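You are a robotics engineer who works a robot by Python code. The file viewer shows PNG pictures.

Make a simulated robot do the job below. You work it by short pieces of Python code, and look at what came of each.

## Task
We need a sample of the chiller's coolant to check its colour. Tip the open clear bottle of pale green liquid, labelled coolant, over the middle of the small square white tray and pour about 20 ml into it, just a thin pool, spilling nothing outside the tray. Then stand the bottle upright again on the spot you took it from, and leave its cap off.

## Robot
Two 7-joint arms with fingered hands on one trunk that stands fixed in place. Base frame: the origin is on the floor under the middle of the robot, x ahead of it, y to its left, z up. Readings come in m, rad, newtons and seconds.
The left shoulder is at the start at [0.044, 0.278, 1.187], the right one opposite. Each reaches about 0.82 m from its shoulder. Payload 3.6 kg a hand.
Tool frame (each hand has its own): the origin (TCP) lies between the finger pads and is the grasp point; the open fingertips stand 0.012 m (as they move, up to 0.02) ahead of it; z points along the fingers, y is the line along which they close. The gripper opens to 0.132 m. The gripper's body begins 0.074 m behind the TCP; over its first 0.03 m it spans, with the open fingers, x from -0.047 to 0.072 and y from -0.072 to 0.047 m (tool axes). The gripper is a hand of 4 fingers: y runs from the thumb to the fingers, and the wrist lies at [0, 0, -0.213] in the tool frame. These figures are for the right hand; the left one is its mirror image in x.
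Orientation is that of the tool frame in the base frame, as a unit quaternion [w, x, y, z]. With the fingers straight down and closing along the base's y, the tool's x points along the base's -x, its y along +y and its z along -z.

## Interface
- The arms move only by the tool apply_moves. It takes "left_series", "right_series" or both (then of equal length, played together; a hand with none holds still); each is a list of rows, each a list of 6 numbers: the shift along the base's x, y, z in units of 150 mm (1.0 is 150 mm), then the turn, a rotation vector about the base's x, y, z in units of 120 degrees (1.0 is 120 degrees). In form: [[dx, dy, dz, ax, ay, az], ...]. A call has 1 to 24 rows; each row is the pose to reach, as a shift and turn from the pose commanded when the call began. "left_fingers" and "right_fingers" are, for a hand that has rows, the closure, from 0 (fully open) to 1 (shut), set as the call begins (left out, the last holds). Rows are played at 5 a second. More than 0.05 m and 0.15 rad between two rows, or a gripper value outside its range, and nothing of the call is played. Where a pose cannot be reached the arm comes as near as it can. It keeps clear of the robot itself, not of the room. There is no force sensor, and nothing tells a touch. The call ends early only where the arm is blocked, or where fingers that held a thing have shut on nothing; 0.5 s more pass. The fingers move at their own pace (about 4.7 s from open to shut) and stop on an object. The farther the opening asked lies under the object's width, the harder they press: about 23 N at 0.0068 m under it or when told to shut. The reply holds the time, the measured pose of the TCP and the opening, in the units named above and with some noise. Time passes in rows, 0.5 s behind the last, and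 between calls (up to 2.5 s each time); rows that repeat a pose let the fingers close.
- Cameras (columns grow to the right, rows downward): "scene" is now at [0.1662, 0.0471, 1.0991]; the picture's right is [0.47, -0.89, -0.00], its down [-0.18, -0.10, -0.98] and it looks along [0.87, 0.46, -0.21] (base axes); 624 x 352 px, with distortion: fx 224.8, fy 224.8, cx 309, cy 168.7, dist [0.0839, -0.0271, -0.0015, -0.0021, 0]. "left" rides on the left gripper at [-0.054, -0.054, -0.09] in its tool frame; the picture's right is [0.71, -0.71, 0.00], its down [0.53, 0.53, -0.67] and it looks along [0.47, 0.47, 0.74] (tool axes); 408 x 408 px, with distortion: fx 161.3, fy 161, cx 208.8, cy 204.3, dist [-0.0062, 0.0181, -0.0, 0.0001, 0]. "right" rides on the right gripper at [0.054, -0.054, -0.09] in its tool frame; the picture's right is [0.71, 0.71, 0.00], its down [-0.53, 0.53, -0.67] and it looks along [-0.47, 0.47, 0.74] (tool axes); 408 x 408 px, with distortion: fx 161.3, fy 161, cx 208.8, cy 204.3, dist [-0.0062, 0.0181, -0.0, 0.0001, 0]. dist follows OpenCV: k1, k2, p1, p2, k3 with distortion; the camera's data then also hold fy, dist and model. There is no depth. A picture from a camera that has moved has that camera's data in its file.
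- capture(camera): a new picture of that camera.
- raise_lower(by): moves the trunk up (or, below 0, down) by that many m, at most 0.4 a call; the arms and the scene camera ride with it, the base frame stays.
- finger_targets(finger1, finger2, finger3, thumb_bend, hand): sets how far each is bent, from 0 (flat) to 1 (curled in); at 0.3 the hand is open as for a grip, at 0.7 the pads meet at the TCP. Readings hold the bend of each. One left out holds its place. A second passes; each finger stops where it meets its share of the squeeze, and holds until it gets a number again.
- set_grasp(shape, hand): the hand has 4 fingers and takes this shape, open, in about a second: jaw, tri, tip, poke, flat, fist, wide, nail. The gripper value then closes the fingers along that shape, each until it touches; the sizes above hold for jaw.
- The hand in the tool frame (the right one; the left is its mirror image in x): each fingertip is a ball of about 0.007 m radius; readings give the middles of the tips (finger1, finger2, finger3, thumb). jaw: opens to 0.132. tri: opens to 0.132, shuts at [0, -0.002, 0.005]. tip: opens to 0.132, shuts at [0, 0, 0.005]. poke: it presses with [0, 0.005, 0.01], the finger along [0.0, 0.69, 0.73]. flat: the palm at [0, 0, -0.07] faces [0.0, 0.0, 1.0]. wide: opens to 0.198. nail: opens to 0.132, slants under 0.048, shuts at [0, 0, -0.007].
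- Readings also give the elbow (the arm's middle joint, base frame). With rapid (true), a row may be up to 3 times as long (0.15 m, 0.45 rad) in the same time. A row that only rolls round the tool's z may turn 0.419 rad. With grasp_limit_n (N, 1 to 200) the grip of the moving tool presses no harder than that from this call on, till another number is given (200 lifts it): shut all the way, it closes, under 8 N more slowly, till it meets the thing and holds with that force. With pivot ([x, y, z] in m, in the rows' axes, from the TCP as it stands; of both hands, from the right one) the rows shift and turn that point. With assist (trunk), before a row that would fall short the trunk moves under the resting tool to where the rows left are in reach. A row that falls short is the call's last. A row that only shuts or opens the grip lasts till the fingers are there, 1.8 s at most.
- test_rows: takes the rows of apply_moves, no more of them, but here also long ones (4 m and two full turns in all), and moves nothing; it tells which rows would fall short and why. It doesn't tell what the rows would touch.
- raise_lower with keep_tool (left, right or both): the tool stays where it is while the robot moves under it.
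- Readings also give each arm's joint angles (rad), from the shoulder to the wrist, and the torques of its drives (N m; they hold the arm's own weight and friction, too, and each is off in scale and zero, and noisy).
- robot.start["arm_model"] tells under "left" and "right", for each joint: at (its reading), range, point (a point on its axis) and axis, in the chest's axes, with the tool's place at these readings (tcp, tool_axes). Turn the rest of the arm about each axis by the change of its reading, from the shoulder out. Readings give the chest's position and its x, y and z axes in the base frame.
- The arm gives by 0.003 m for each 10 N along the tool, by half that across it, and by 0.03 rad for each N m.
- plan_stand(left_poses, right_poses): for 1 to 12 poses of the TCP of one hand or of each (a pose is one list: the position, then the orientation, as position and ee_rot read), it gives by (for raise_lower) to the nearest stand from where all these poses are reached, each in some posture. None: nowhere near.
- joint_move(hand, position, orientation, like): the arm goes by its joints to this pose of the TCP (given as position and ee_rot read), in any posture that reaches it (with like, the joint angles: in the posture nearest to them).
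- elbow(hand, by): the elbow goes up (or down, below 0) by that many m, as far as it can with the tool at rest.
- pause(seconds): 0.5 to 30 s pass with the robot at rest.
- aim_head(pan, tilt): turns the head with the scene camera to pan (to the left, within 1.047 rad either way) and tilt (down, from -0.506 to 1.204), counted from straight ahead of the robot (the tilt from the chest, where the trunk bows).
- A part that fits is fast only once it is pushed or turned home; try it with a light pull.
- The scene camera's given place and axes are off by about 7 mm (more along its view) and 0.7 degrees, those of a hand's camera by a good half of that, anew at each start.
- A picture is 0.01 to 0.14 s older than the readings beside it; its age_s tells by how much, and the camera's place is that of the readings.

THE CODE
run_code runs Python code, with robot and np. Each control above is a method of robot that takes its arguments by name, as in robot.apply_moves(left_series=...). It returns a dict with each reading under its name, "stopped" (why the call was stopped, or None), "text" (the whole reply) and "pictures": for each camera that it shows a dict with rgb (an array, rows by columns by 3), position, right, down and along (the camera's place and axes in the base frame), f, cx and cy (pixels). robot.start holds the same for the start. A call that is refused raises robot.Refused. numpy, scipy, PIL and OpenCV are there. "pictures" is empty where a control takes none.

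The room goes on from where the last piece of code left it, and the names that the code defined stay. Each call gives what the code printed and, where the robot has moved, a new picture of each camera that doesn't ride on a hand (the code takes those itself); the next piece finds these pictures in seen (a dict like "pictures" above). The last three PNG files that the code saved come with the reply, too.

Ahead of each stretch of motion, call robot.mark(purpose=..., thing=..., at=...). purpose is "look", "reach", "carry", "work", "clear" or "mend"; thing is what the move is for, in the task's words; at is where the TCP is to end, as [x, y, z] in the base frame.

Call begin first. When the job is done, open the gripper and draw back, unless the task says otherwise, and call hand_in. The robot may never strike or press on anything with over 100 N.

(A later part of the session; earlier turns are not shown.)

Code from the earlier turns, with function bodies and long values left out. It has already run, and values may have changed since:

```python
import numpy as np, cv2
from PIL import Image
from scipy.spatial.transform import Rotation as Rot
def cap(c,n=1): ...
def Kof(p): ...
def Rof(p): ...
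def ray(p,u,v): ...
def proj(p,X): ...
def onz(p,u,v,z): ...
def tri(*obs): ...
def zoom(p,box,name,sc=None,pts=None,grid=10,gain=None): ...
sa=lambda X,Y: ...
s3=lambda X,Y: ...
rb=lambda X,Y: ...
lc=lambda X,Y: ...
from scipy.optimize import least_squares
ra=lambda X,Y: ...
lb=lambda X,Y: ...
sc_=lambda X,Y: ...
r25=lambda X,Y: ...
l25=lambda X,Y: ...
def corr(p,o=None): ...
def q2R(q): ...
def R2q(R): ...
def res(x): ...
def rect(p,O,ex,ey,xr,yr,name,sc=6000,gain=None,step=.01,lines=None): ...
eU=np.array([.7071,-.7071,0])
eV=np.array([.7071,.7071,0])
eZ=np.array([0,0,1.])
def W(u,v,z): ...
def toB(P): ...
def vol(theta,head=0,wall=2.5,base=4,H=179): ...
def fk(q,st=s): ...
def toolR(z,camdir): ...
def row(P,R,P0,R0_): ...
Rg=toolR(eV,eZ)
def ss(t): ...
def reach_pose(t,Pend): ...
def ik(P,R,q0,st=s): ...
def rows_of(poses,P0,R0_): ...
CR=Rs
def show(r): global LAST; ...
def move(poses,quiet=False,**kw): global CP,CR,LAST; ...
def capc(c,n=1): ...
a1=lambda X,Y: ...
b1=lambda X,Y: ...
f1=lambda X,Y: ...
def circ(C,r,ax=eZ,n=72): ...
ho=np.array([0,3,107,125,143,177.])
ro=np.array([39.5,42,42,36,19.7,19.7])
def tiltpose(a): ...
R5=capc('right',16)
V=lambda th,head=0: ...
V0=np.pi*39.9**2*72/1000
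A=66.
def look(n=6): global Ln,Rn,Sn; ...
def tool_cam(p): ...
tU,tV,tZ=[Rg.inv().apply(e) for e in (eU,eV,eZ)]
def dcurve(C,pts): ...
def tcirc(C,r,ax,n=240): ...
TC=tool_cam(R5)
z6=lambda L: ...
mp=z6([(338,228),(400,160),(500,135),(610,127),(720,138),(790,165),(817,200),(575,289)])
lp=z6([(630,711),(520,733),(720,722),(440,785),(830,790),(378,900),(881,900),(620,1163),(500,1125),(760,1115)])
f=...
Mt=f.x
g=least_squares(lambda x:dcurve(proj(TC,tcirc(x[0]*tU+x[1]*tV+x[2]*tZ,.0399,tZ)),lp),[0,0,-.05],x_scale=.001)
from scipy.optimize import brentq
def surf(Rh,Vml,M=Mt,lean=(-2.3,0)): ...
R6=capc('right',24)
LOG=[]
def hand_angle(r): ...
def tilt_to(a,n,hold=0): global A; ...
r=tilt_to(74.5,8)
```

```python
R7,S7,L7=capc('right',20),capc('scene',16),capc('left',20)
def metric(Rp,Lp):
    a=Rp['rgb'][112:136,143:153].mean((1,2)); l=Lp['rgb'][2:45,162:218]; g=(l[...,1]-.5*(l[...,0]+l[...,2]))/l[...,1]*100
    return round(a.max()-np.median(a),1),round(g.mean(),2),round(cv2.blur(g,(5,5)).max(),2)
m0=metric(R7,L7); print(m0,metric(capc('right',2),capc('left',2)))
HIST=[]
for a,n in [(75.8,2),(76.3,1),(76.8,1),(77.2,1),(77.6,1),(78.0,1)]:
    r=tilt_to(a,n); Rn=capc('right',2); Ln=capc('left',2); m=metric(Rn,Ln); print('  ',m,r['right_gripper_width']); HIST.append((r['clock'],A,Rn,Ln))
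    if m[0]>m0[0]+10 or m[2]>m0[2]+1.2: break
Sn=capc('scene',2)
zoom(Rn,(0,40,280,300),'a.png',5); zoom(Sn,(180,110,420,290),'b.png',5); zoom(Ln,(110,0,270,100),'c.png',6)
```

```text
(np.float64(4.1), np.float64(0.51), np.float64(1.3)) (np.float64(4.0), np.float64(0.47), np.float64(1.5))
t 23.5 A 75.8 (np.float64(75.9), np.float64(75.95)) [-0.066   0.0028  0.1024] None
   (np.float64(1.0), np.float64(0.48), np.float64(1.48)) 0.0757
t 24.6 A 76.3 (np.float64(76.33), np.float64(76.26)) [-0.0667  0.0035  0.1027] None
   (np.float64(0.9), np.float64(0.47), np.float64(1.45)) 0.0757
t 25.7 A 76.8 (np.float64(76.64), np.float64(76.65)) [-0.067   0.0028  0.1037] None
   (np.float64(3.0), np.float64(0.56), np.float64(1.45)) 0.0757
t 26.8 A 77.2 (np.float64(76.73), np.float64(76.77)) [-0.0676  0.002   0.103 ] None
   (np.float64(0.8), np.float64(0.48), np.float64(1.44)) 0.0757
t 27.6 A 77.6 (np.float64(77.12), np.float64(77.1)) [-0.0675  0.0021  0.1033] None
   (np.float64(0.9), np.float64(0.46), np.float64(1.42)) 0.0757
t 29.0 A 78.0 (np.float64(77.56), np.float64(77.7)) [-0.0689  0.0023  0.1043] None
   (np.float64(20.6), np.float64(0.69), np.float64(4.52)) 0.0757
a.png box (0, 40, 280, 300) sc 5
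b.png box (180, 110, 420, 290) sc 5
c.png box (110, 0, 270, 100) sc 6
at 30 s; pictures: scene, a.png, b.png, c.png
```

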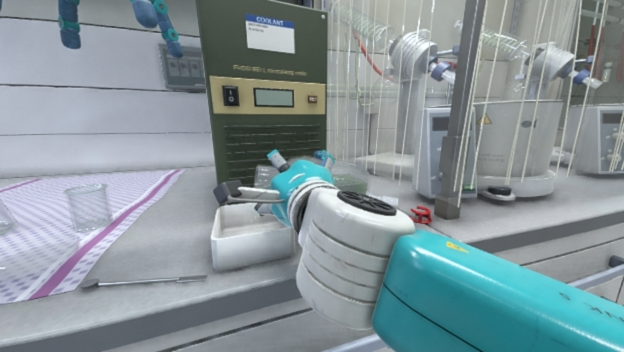

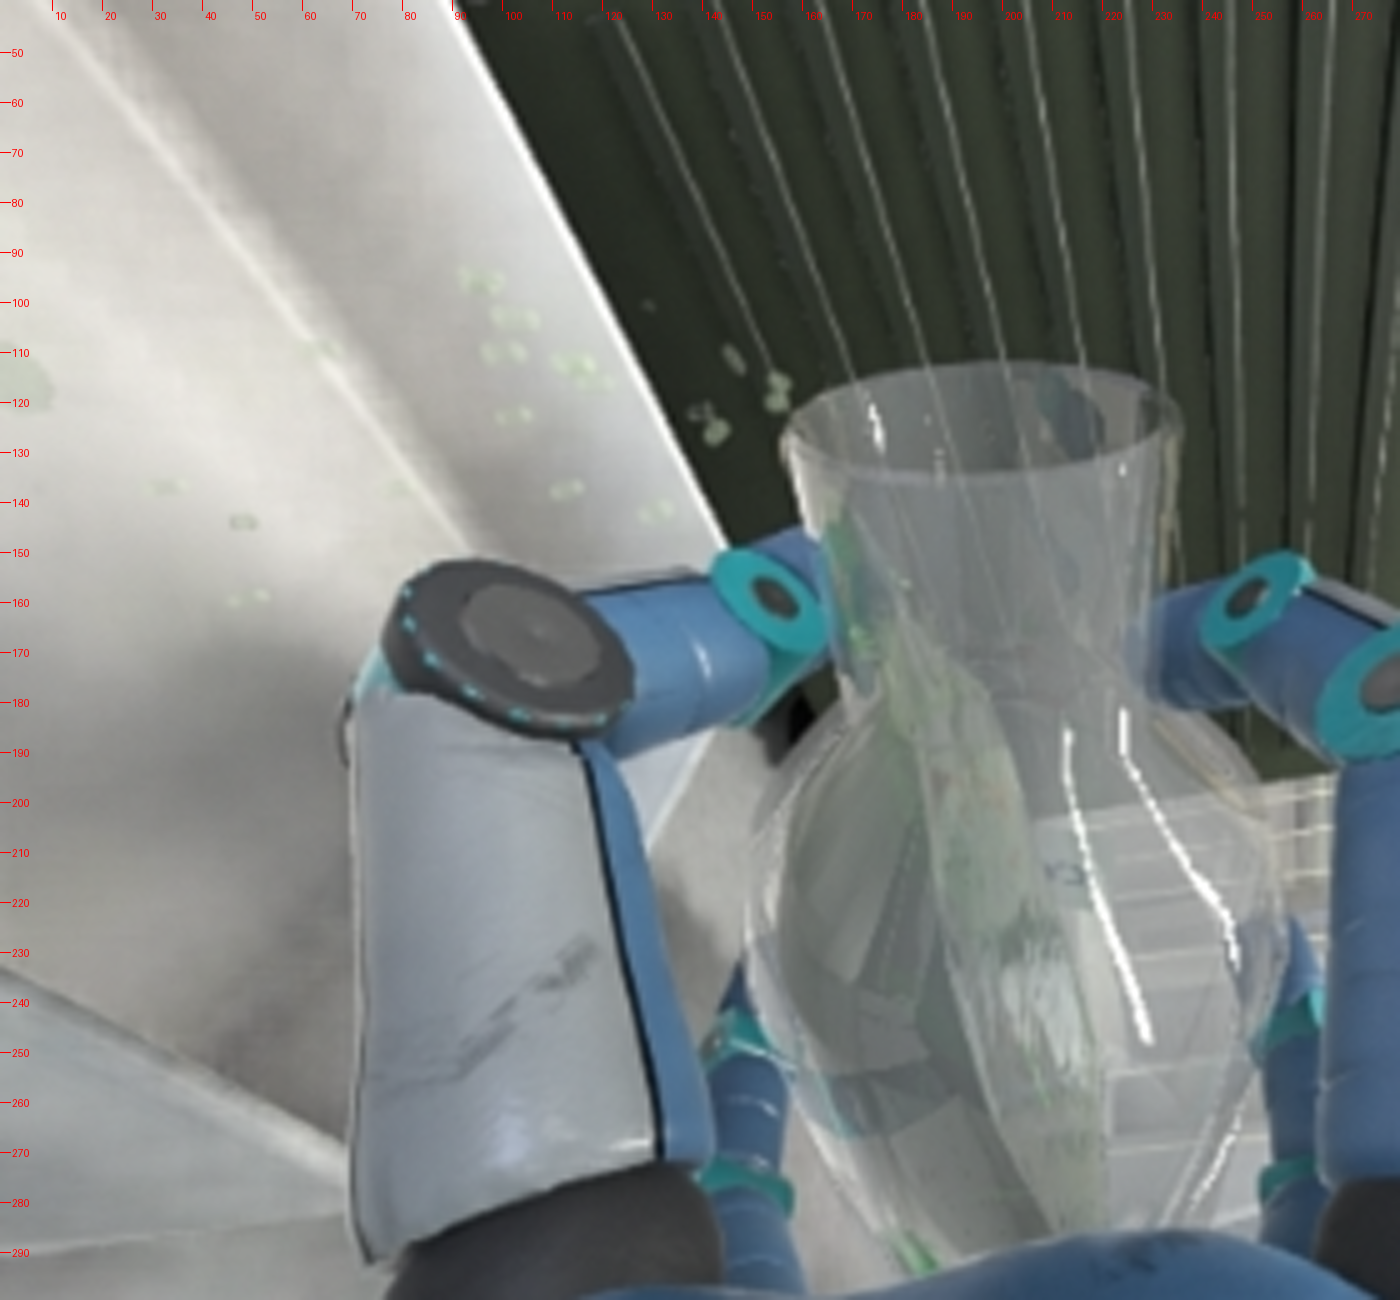

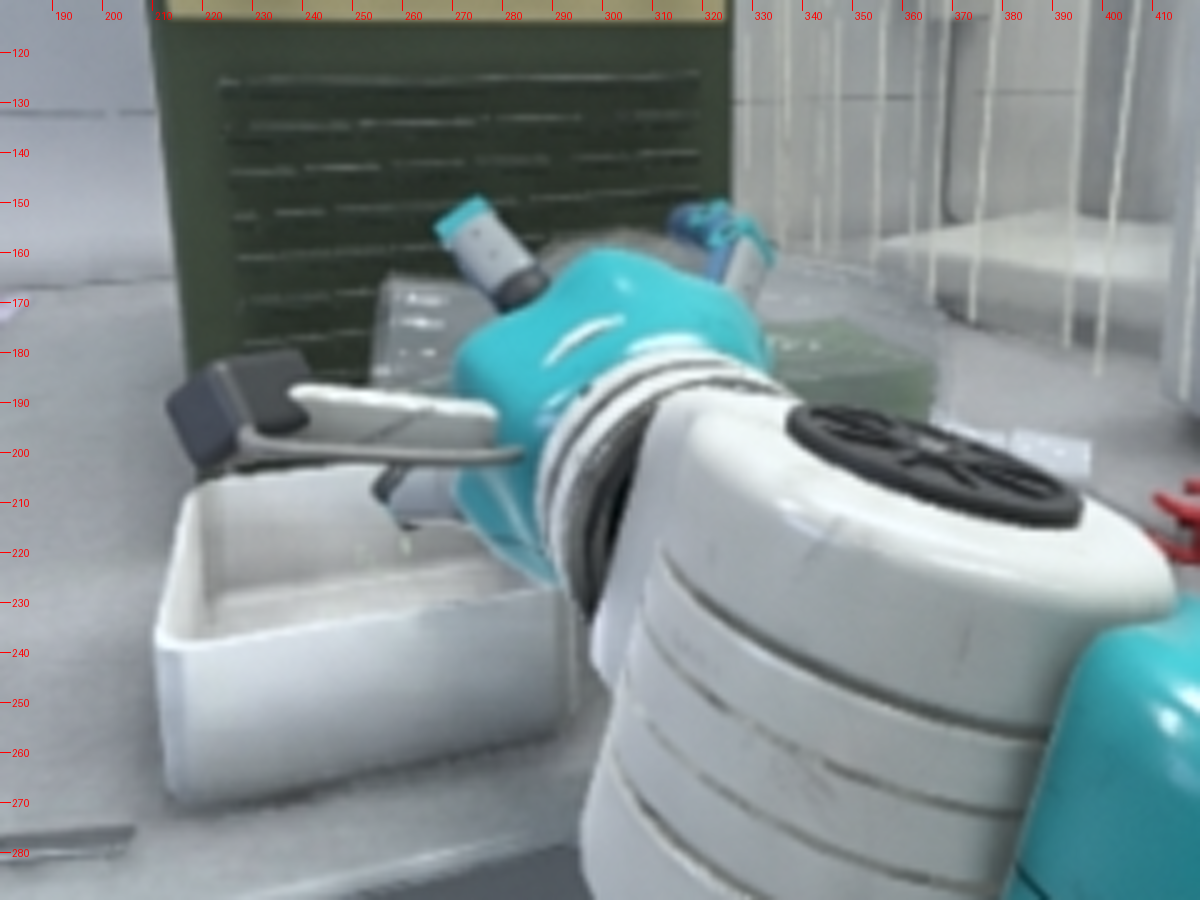

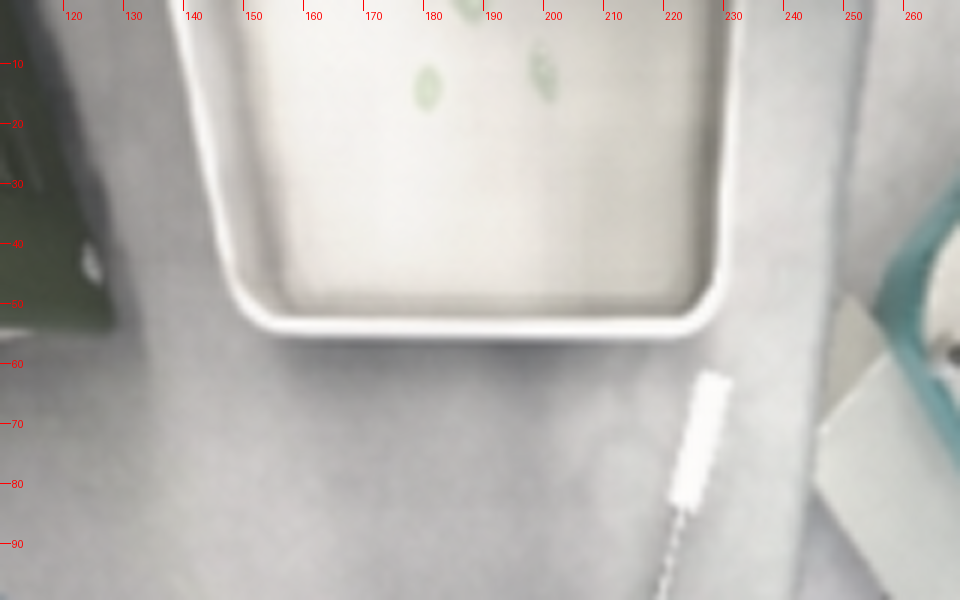

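```python
Rn=capc('right',1); Ln=capc('left',1)
zoom(Rn,(0,40,280,300),'a.png',5); zoom(Ln,(110,0,270,100),'c.png',6); print(metric(Rn,Ln))
zoom(HIST[-2][2],(0,40,280,300),'b.png',5)
HIST.append((None,A,Rn,Ln))
```

```text
a.png box (0, 40, 280, 300) sc 5
c.png box (110, 0, 270, 100) sc 6
(np.float64(47.4), np.float64(1.87), np.float64(7.57))
b.png box (0, 40, 280, 300) sc 5
at 34 s; pictures: a.png, c.png, b.png
```

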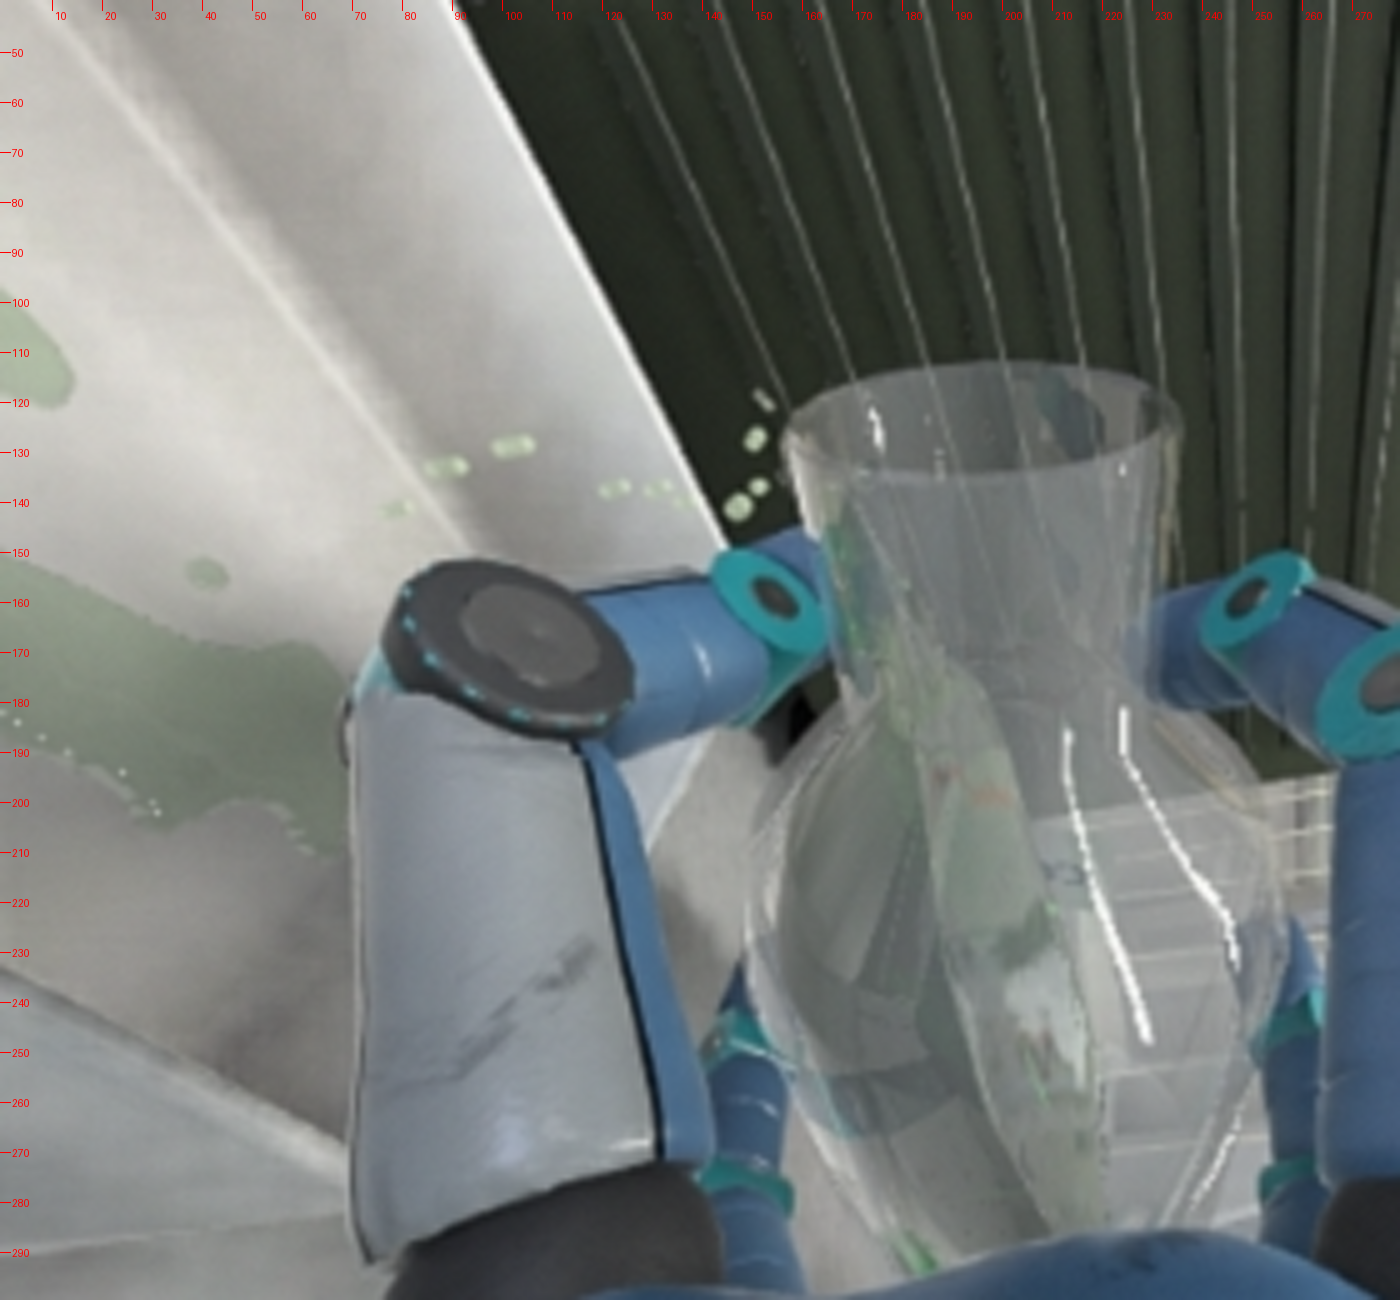

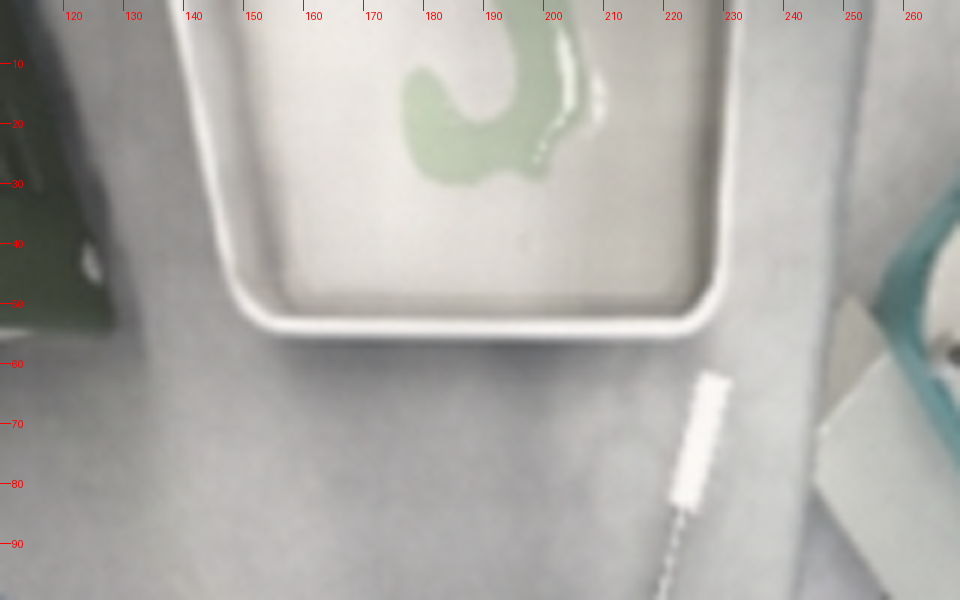

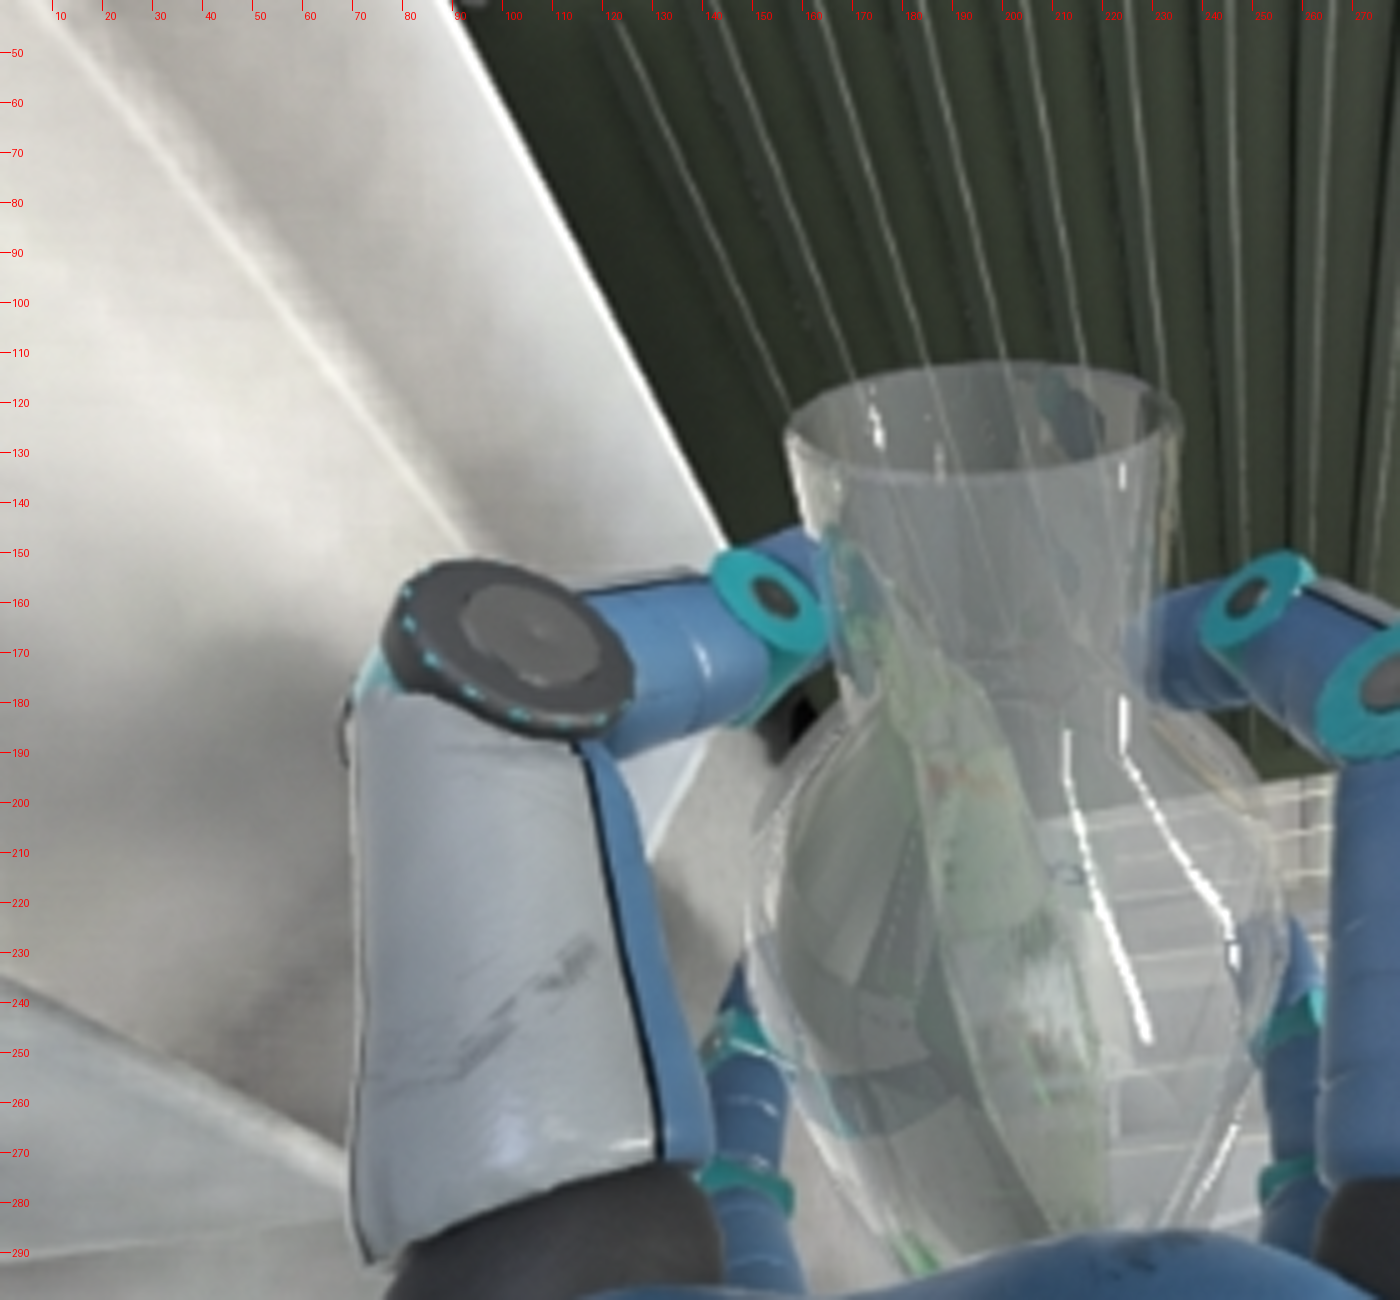

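```python
from scipy.ndimage import map_coordinates, gaussian_filter1d
Rn=capc('right',2); Ln=capc('left',1); HIST.append((None,A,Rn,Ln))
def floor(Rn,Ln,name):
    a=rect(Rn,W(0,0,.004),eU,eV,(-.19,-.04),(-.07,.07),'t1.png',sc=4000,step=.02)
    b=rect(Ln,W(0,0,.004),eU,eV,(-.19,-.04),(-.07,.07),'t2.png',sc=4000,step=.02)
    Image.fromarray(np.hstack([np.array(Image.open('t1.png')),np.array(Image.open('t2.png'))])).save(name)
    import os; os.remove('t1.png'); os.remove('t2.png')
floor(Rn,Ln,'a.png')
def strips(fr,name):
    ims=[cv2.resize(np.clip((p['rgb'][165:290,170:222]-80)*255/110,0,255),None,fx=7,fy=7,interpolation=cv2.INTER_CUBIC) for p in fr]
    Image.fromarray(np.clip(np.hstack(ims),0,255).astype(np.uint8)).save(name)
strips([h[2] for h in HIST[-5:]],'b.png')
vs=np.array([195,210,225,240,255,270,285.]); us=np.array([182.5,185,187.5,191,195,201,208.])
def prof(p,v0,v1):
    g=p['rgb'].mean(2); v=np.arange(v0,v1); d=np.arange(-9,6,.1); u=np.interp(v,vs,us)
    return d,map_coordinates(g,[v[:,None]+0*d,u[:,None]+d],order=3).mean(0)
def edges(p):
    o=[]
    for v0 in (195,210,225,240,255,270):
        d,a=prof(p,v0,v0+15); o.append(d[np.argmax(gaussian_filter1d(a,5,order=1))])
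    return np.array(o)
for h in HIST: print(h[0],h[1],edges(h[2]))
zoom(Rn,(0,40,280,300),'c.png',5)
```

```text
23.5 75.8 [-2.  -2.4 -2.8 -2.  -1.6  0.3]
24.6 76.3 [-1.1 -1.5 -2.1 -1.  -1.1  0.8]
25.7 76.8 [-0.2 -0.7 -1.2 -0.7 -0.8  0.6]
26.8 77.2 [-0.4 -1.  -1.7 -1.3 -1.3  0.2]
27.6 77.6 [-0.  -0.4 -1.1 -0.7 -0.7  0.8]
29.0 78.0 [ 0.9  0.4 -0.3  0.2 -0.1  0.7]
None 78.0 [ 0.6  0.1 -0.8 -0.1 -0.6  0.5]
None 78.0 [ 0.5  0.1 -0.7 -0.5 -0.6  0.5]
c.png box (0, 40, 280, 300) sc 5
at 35 s; pictures: a.png, b.png, c.png
```

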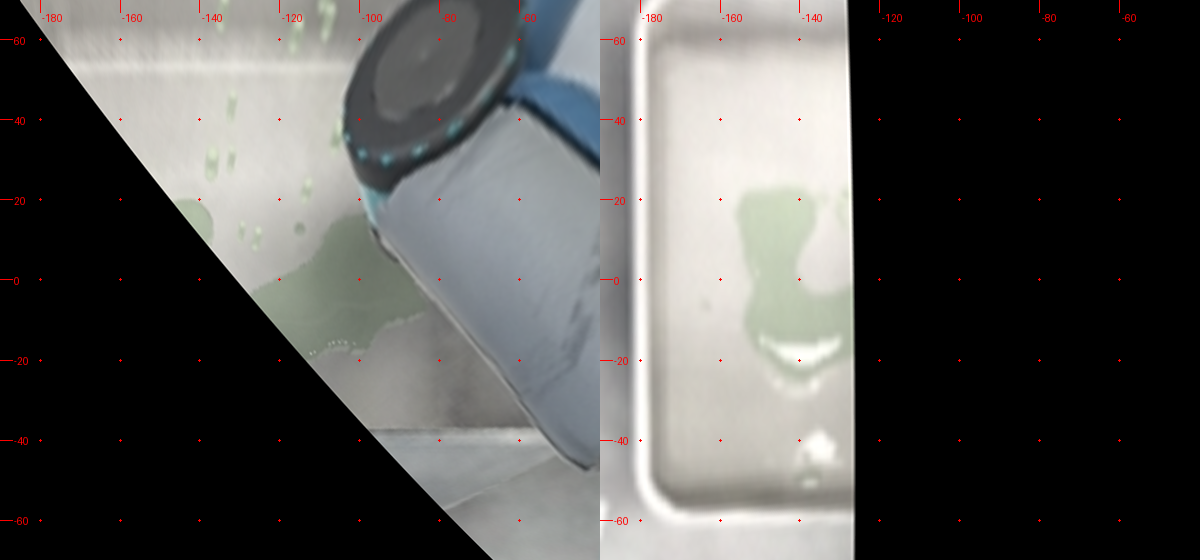

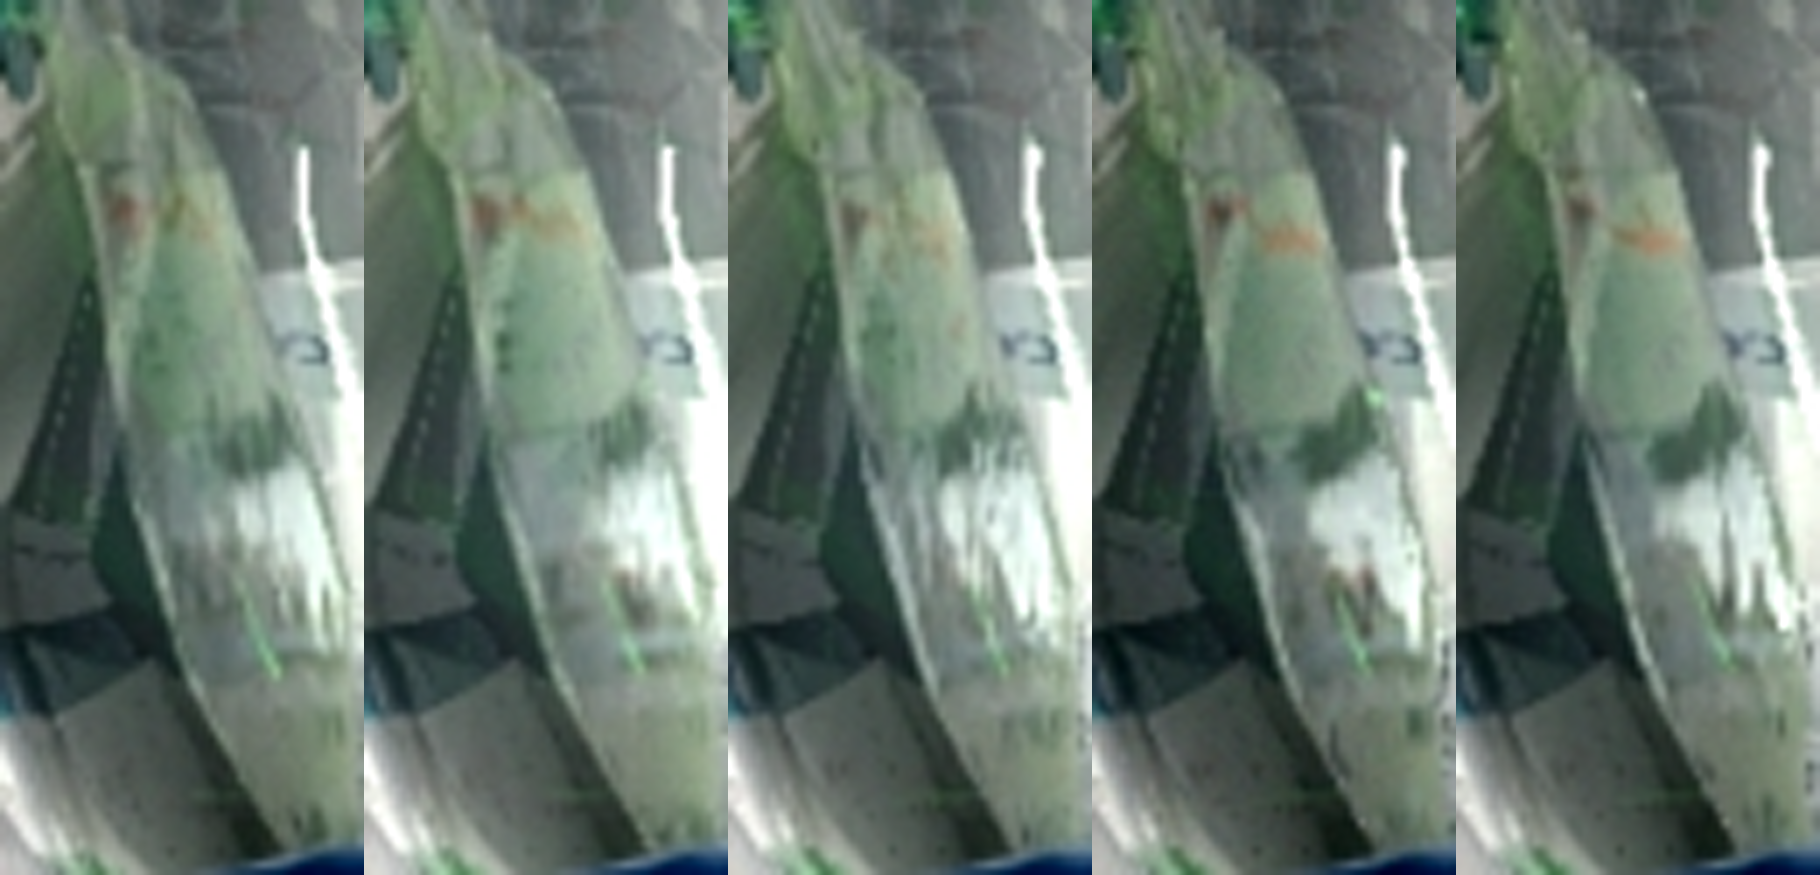

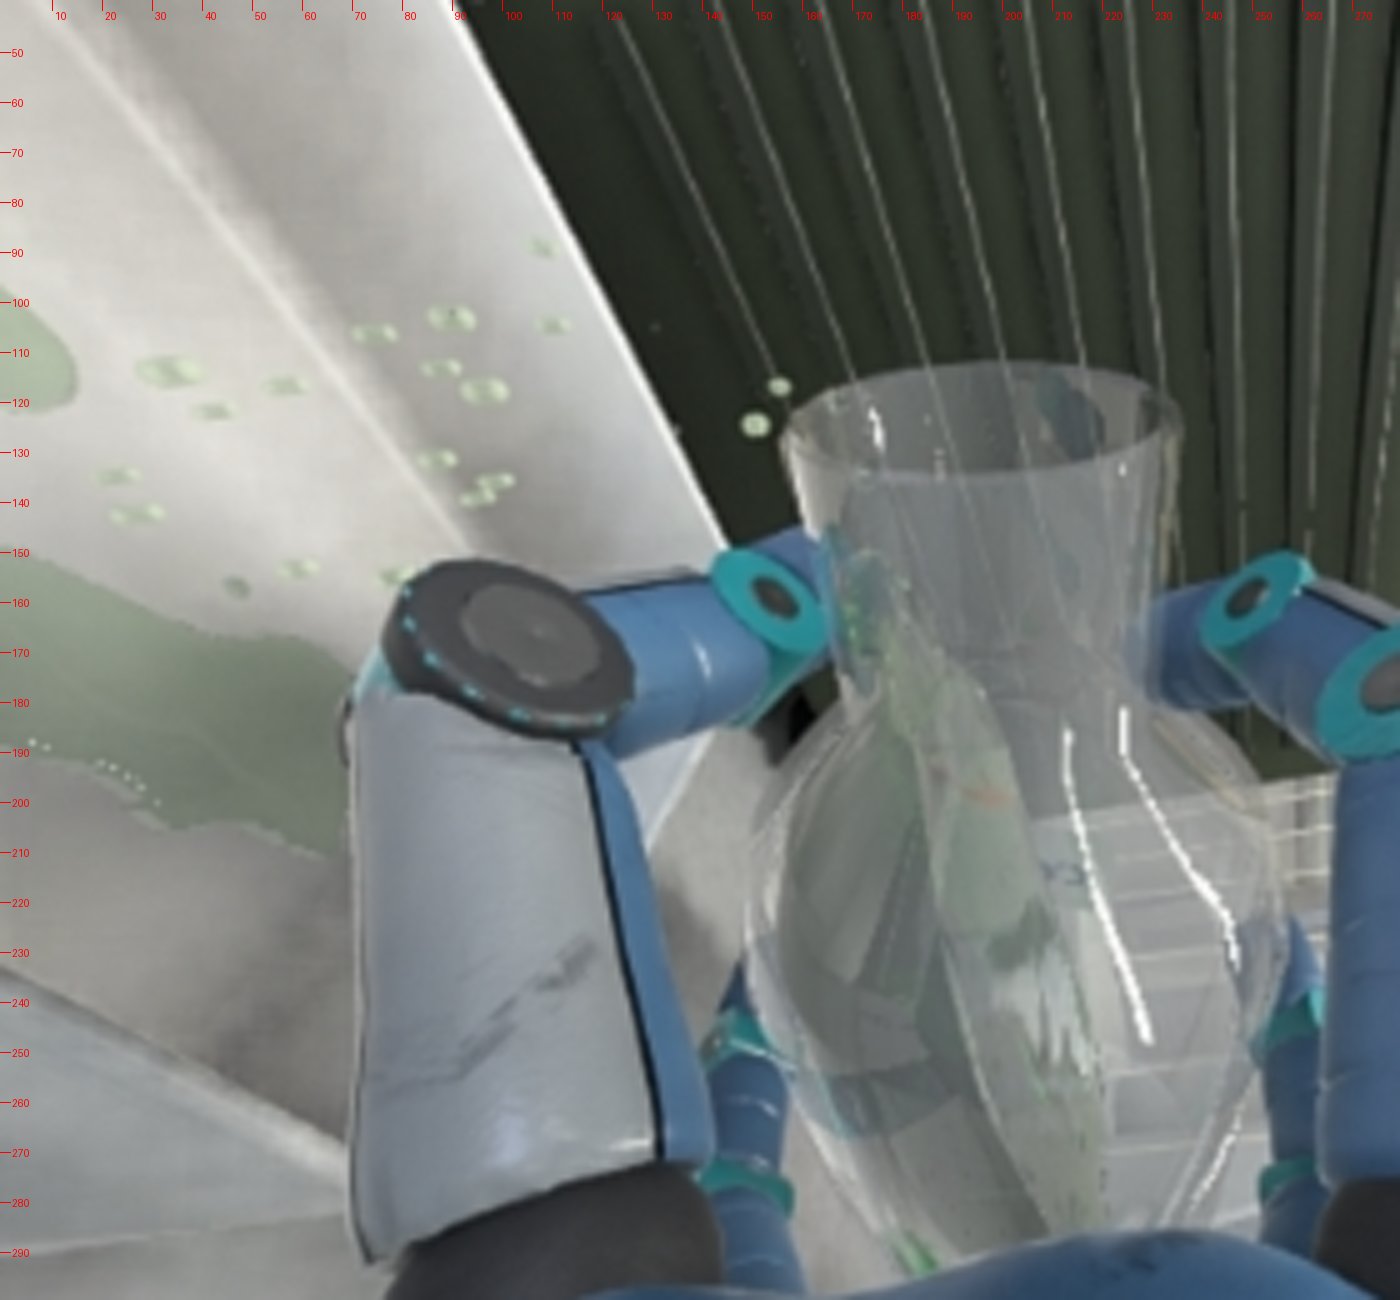

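```python
import io,contextlib
def model_edges(ang,Vml):
    with contextlib.redirect_stdout(io.StringIO()):
        P=surf(Rot.from_rotvec(-eV*np.radians(ang))*Rg,Vml,M=Mt+[0,.001,0],lean=(-1.0,-1))[:-80]
    n=len(P)//2; Q=P[:n] if (P[:n]@tV).mean()<(P[n:]@tV).mean() else P[n:]
    uv=proj(TC,Q); uv=uv[np.argsort(uv[:,1])]
    return np.array([np.interp(np.arange(v0,v0+15),uv[:,1],uv[:,0]).mean() for v0 in (195,210,225,240,255,270)])
kb=model_edges(78.5,355)-model_edges(77.5,355); sb=(model_edges(78,365)-model_edges(78,345))/20
print(kb,sb)
ths=[75.92,76.30,76.65,76.75,77.11,77.63,77.63,77.63]
cb=np.mean([edges(HIST[i][2])-kb*(ths[i]-77.5) for i in (0,1,2,3,4,5)],0)
def est(p,th):
    d=(cb+kb*(th-77.5)-edges(p))/sb; return float(np.median(d[:5])),d
for h,th in zip(HIST,ths): print(th,est(h[2],th))
r=tilt_to(78.9,2); E=[]
for i in range(22):
    th=np.mean(hand_angle(r)); Rn=capc('right',1); e,d=est(Rn,th); E.append((r['clock'],e)); HIST.append((r['clock'],th,Rn,None))
    print(r['clock'],round(th,2),round(e,1),d.round(1),r['right_gripper_width'])
    rate=np.polyfit(*np.array(E[-4:]).T,1)[0] if len(E)>2 else 2
    if e+max(rate,0)*.6>=19.5: break
    r=robot.pause(seconds=0.5)
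r=tilt_to(73.0,4)
Rp=Rn; look(6)
zoom(Rp,(0,40,280,300),'b.png',5); floor(Rn,Ln,'a.png'); zoom(Rn,(0,0,408,408),'c.png',3,grid=20)
```

```text
[1.7764 1.6866 1.5433 1.2617 0.9068 0.3146] [0.1416 0.1483 0.1519 0.1481 0.1436 0.1327]
75.92 (0.4424139093908452, array([ 0.7093,  0.7158,  0.143 ,  0.4424, -0.4511,  0.0973]))
76.3 (-1.0315887625849922, array([-0.88  , -1.0316, -0.6045, -3.0713, -1.5336, -2.7691]))
76.65 (-2.4457777558351963, array([-2.8457, -2.4458, -2.9735, -2.1155, -1.4126, -0.4328]))
76.75 (1.3343411874256241, array([-0.1781,  0.715 ,  1.3343,  2.7863,  2.7008,  2.8178]))
77.11 (1.0420088598715773, array([ 1.5136,  0.7635,  1.042 ,  1.8023,  0.7957, -0.8494]))
77.63 (1.0586554814371585, array([ 1.681 ,  1.2831,  1.0587,  0.1559, -0.0991,  1.1363]))
77.63 (3.3828283346296786, array([3.8002, 3.3064, 4.3504, 2.1809, 3.3828, 2.6431]))
77.63 (3.692082049632574, array([4.5066, 3.3064, 3.6921, 4.881 , 3.3828, 2.6431]))
t 35.5 A 78.9 (np.float64(78.48), np.float64(78.53)) [-0.0689  0.0026  0.1048] None
35.5 78.5 8.4 [8.4 7.2 8.6 9.6 6.8 5.5] 0.0757
36.4 78.5 9.3 [11.2  9.2  9.3  9.6  8.2  6.2] 0.0757
37.3 78.5 11.2 [14.1 11.2 10.6 11.7 11.  10. ] 0.0757
38.2 78.5 13.0 [14.1 13.3 11.3 13.  11.  13. ] 0.0757
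39.1 78.5 13.9 [14.8 13.9 15.2 13.7 11.  11.5] 0.0757
40.0 78.5 14.8 [14.8 13.9 15.9 15.  11.7 12.3] 0.0757
41.0 78.5 15.0 [16.2 14.6 16.5 15.  12.4 12.3] 0.0757
41.8 78.5 16.6 [17.6 16.6 17.2 15.  13.8 13.8] 0.0757
42.7 78.5 15.9 [16.9 15.3 15.9 16.4 14.5 14.5] 0.0757
43.7 78.5 16.6 [17.6 16.6 18.5 15.7 14.5 14.5] 0.0757
44.6 78.5 17.3 [18.3 17.3 19.2 17.1 15.9 14.5] 0.0757
45.5 78.5 18.3 [18.3 18.  18.5 19.1 17.3 16. ] 0.0757
46.2 78.5 19.0 [19.  17.3 19.2 19.8 17.3 16. ] 0.0757
t 47.3 A 73.0 (np.float64(73.08), np.float64(72.88)) [-0.0629  0.0013  0.1055] None
b.png box (0, 40, 280, 300) sc 5
c.png box (0, 0, 408, 408) sc 3
at 48 s; pictures: scene, b.png, a.png, c.png
```

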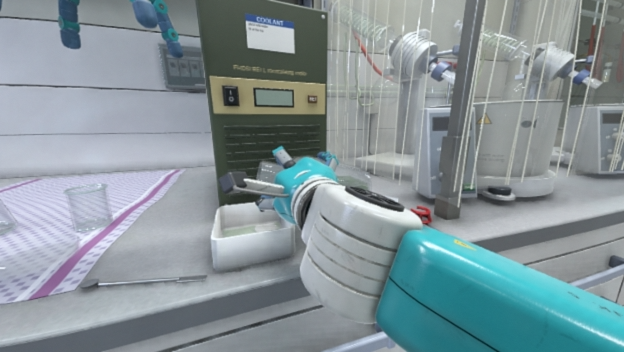

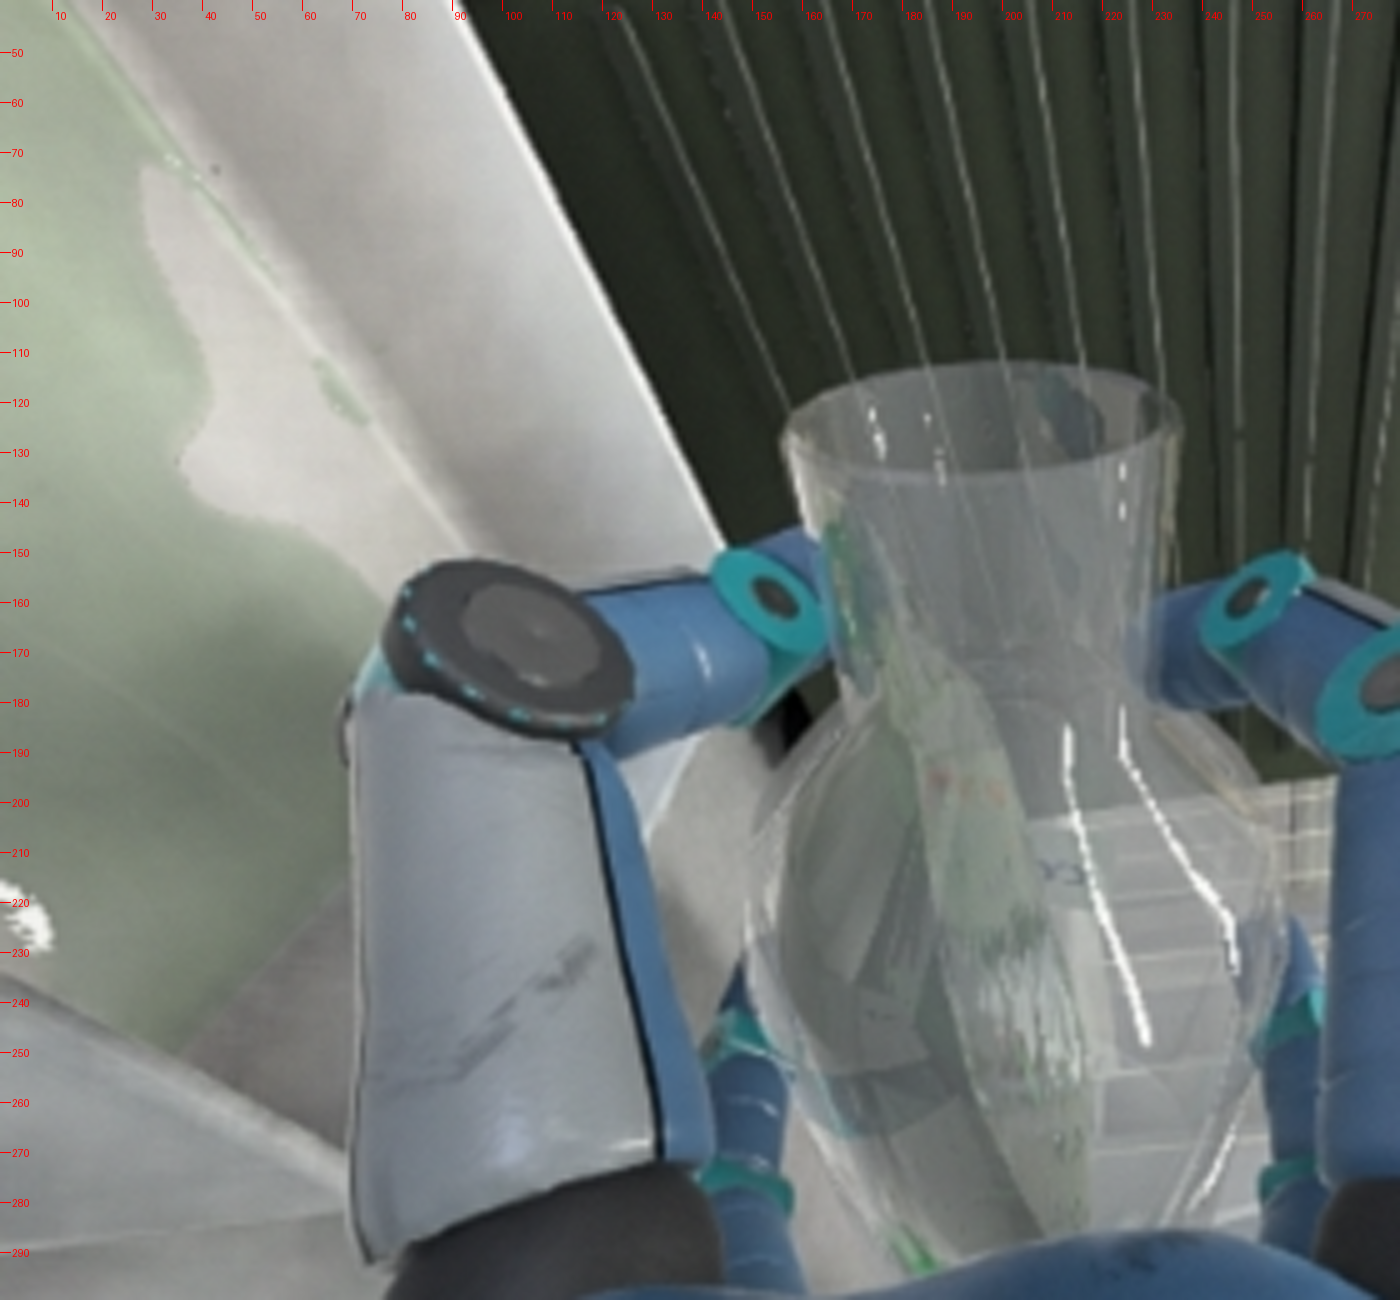

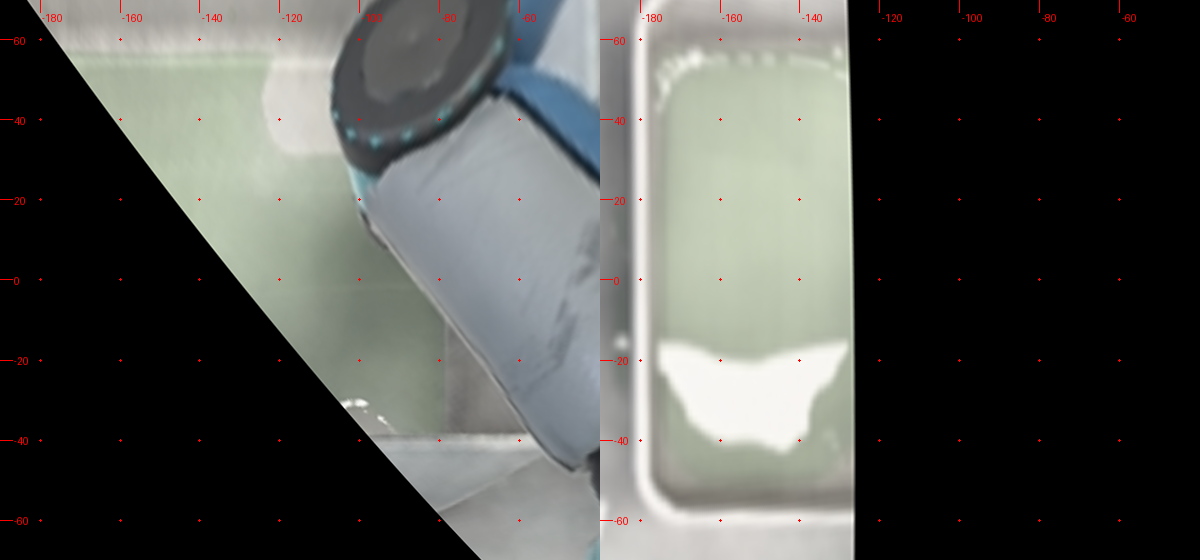

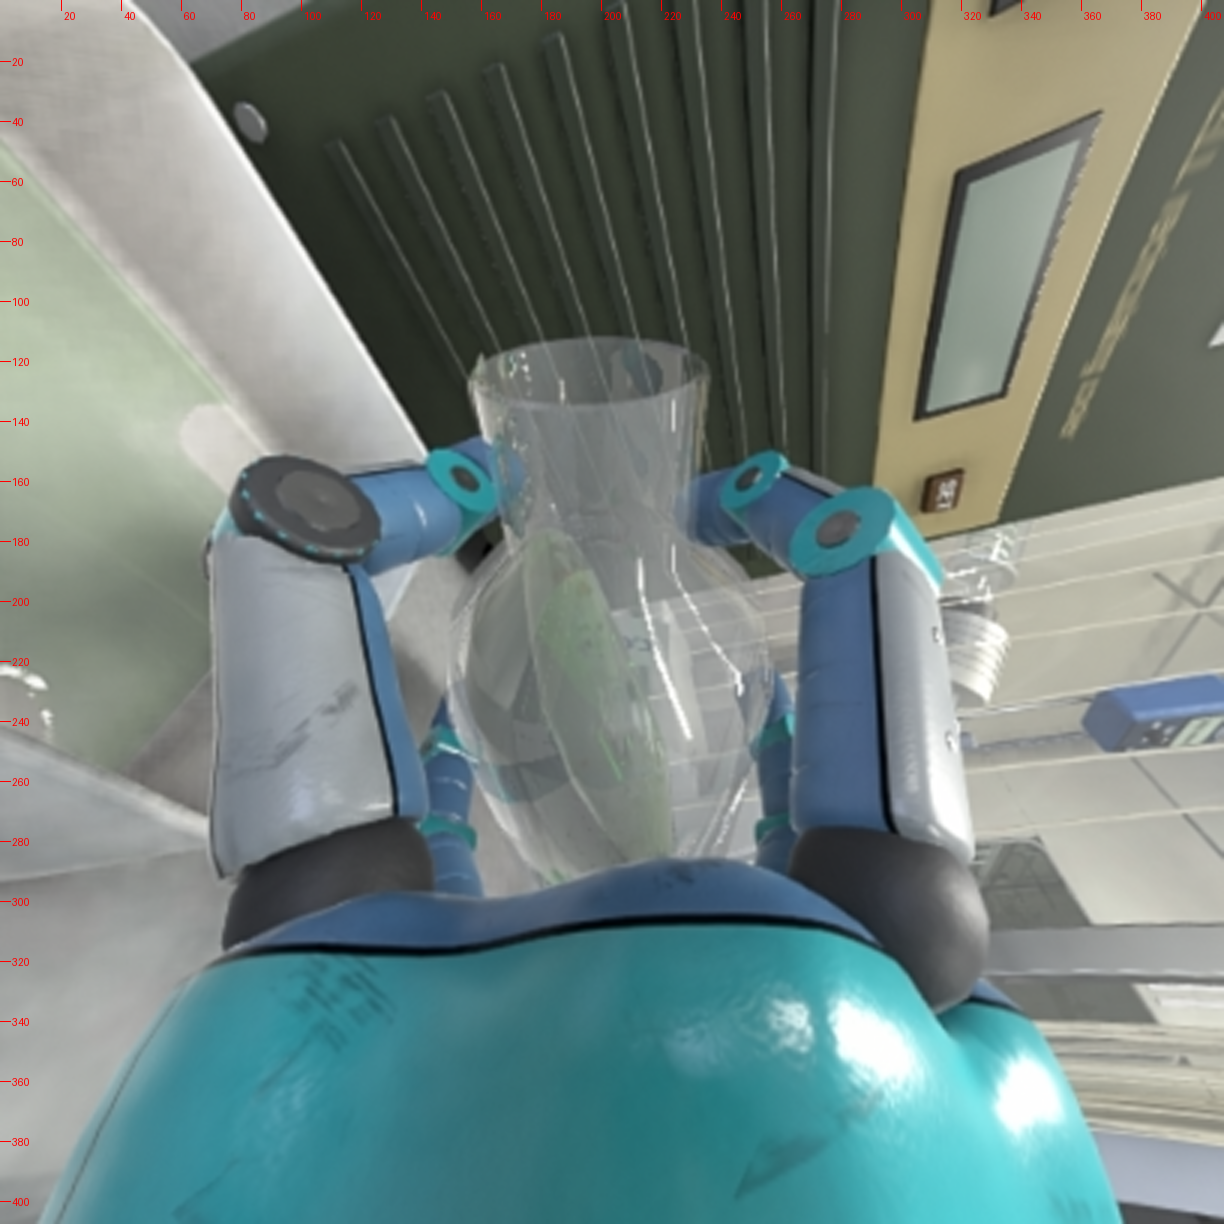

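```python
R8=capc('right',20); R8=capc('right',20); L8=capc('left',6); S8=capc('scene',10)
def edges2(p,ang,Vml):
    me=model_edges(ang,Vml)-model_edges(77.5,360); o=[]; g=p['rgb'].mean(2)
    for j,v0 in enumerate((195,210,225,240,255,270)):
        v=np.arange(v0,v0+15); d=np.arange(-3,3,.05); u=np.interp(v,vs,us)+np.interp(v,np.arange(202,290,15),me)+cb[j]
        a=map_coordinates(g,[v[:,None]+0*d,u[:,None]+d],order=3).mean(0); o.append(d[np.argmax(gaussian_filter1d(a,10,order=1))])
    return 360-Vml-np.array(o)/sb
print('before',edges2(R7,74.3,360)); print('after',edges2(R8,72.98,341))
# roll between the two frames, from the background
g0=cv2.cvtColor(R7['rgb'].astype(np.uint8),cv2.COLOR_RGB2GRAY); g1=cv2.cvtColor(R8['rgb'].astype(np.uint8),cv2.COLOR_RGB2GRAY)
mask=np.zeros_like(g0); mask[175:400,330:404]=255
pa=cv2.goodFeaturesToTrack(g0,60,.01,5,mask=mask); pb,stt,_=cv2.calcOpticalFlowPyrLK(g0,g1,pa,None,winSize=(15,15))
da=np.array([ray(TC,*p[0])[1] for p in pa]); db=np.array([ray(TC,*p[0])[1] for p in pb])
Rr,_=Rot.align_vectors(da,db); e=np.linalg.norm(Rr.apply(db)-da,axis=1); k=e<np.percentile(e,70); Rr,_=Rot.align_vectors(da[k],db[k]); print(np.degrees(Rr.as_rotvec()),np.median(e))
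floor(R8,L8,'a.png'); zoom(S8,(180,110,420,290),'b.png',5); zoom(R8,(130,100,280,300),'c.png',6)
```

```text
before [ 0.     -0.6744  2.6334  0.      0.3482 -0.3767]
after [15.468  14.9534 15.7082 14.2749 13.0807 18.2466]
[-0.1842 -1.0956  0.6879] 0.00775705484050019
b.png box (180, 110, 420, 290) sc 5
c.png box (130, 100, 280, 300) sc 6
at 48 s; pictures: a.png, b.png, c.png
```

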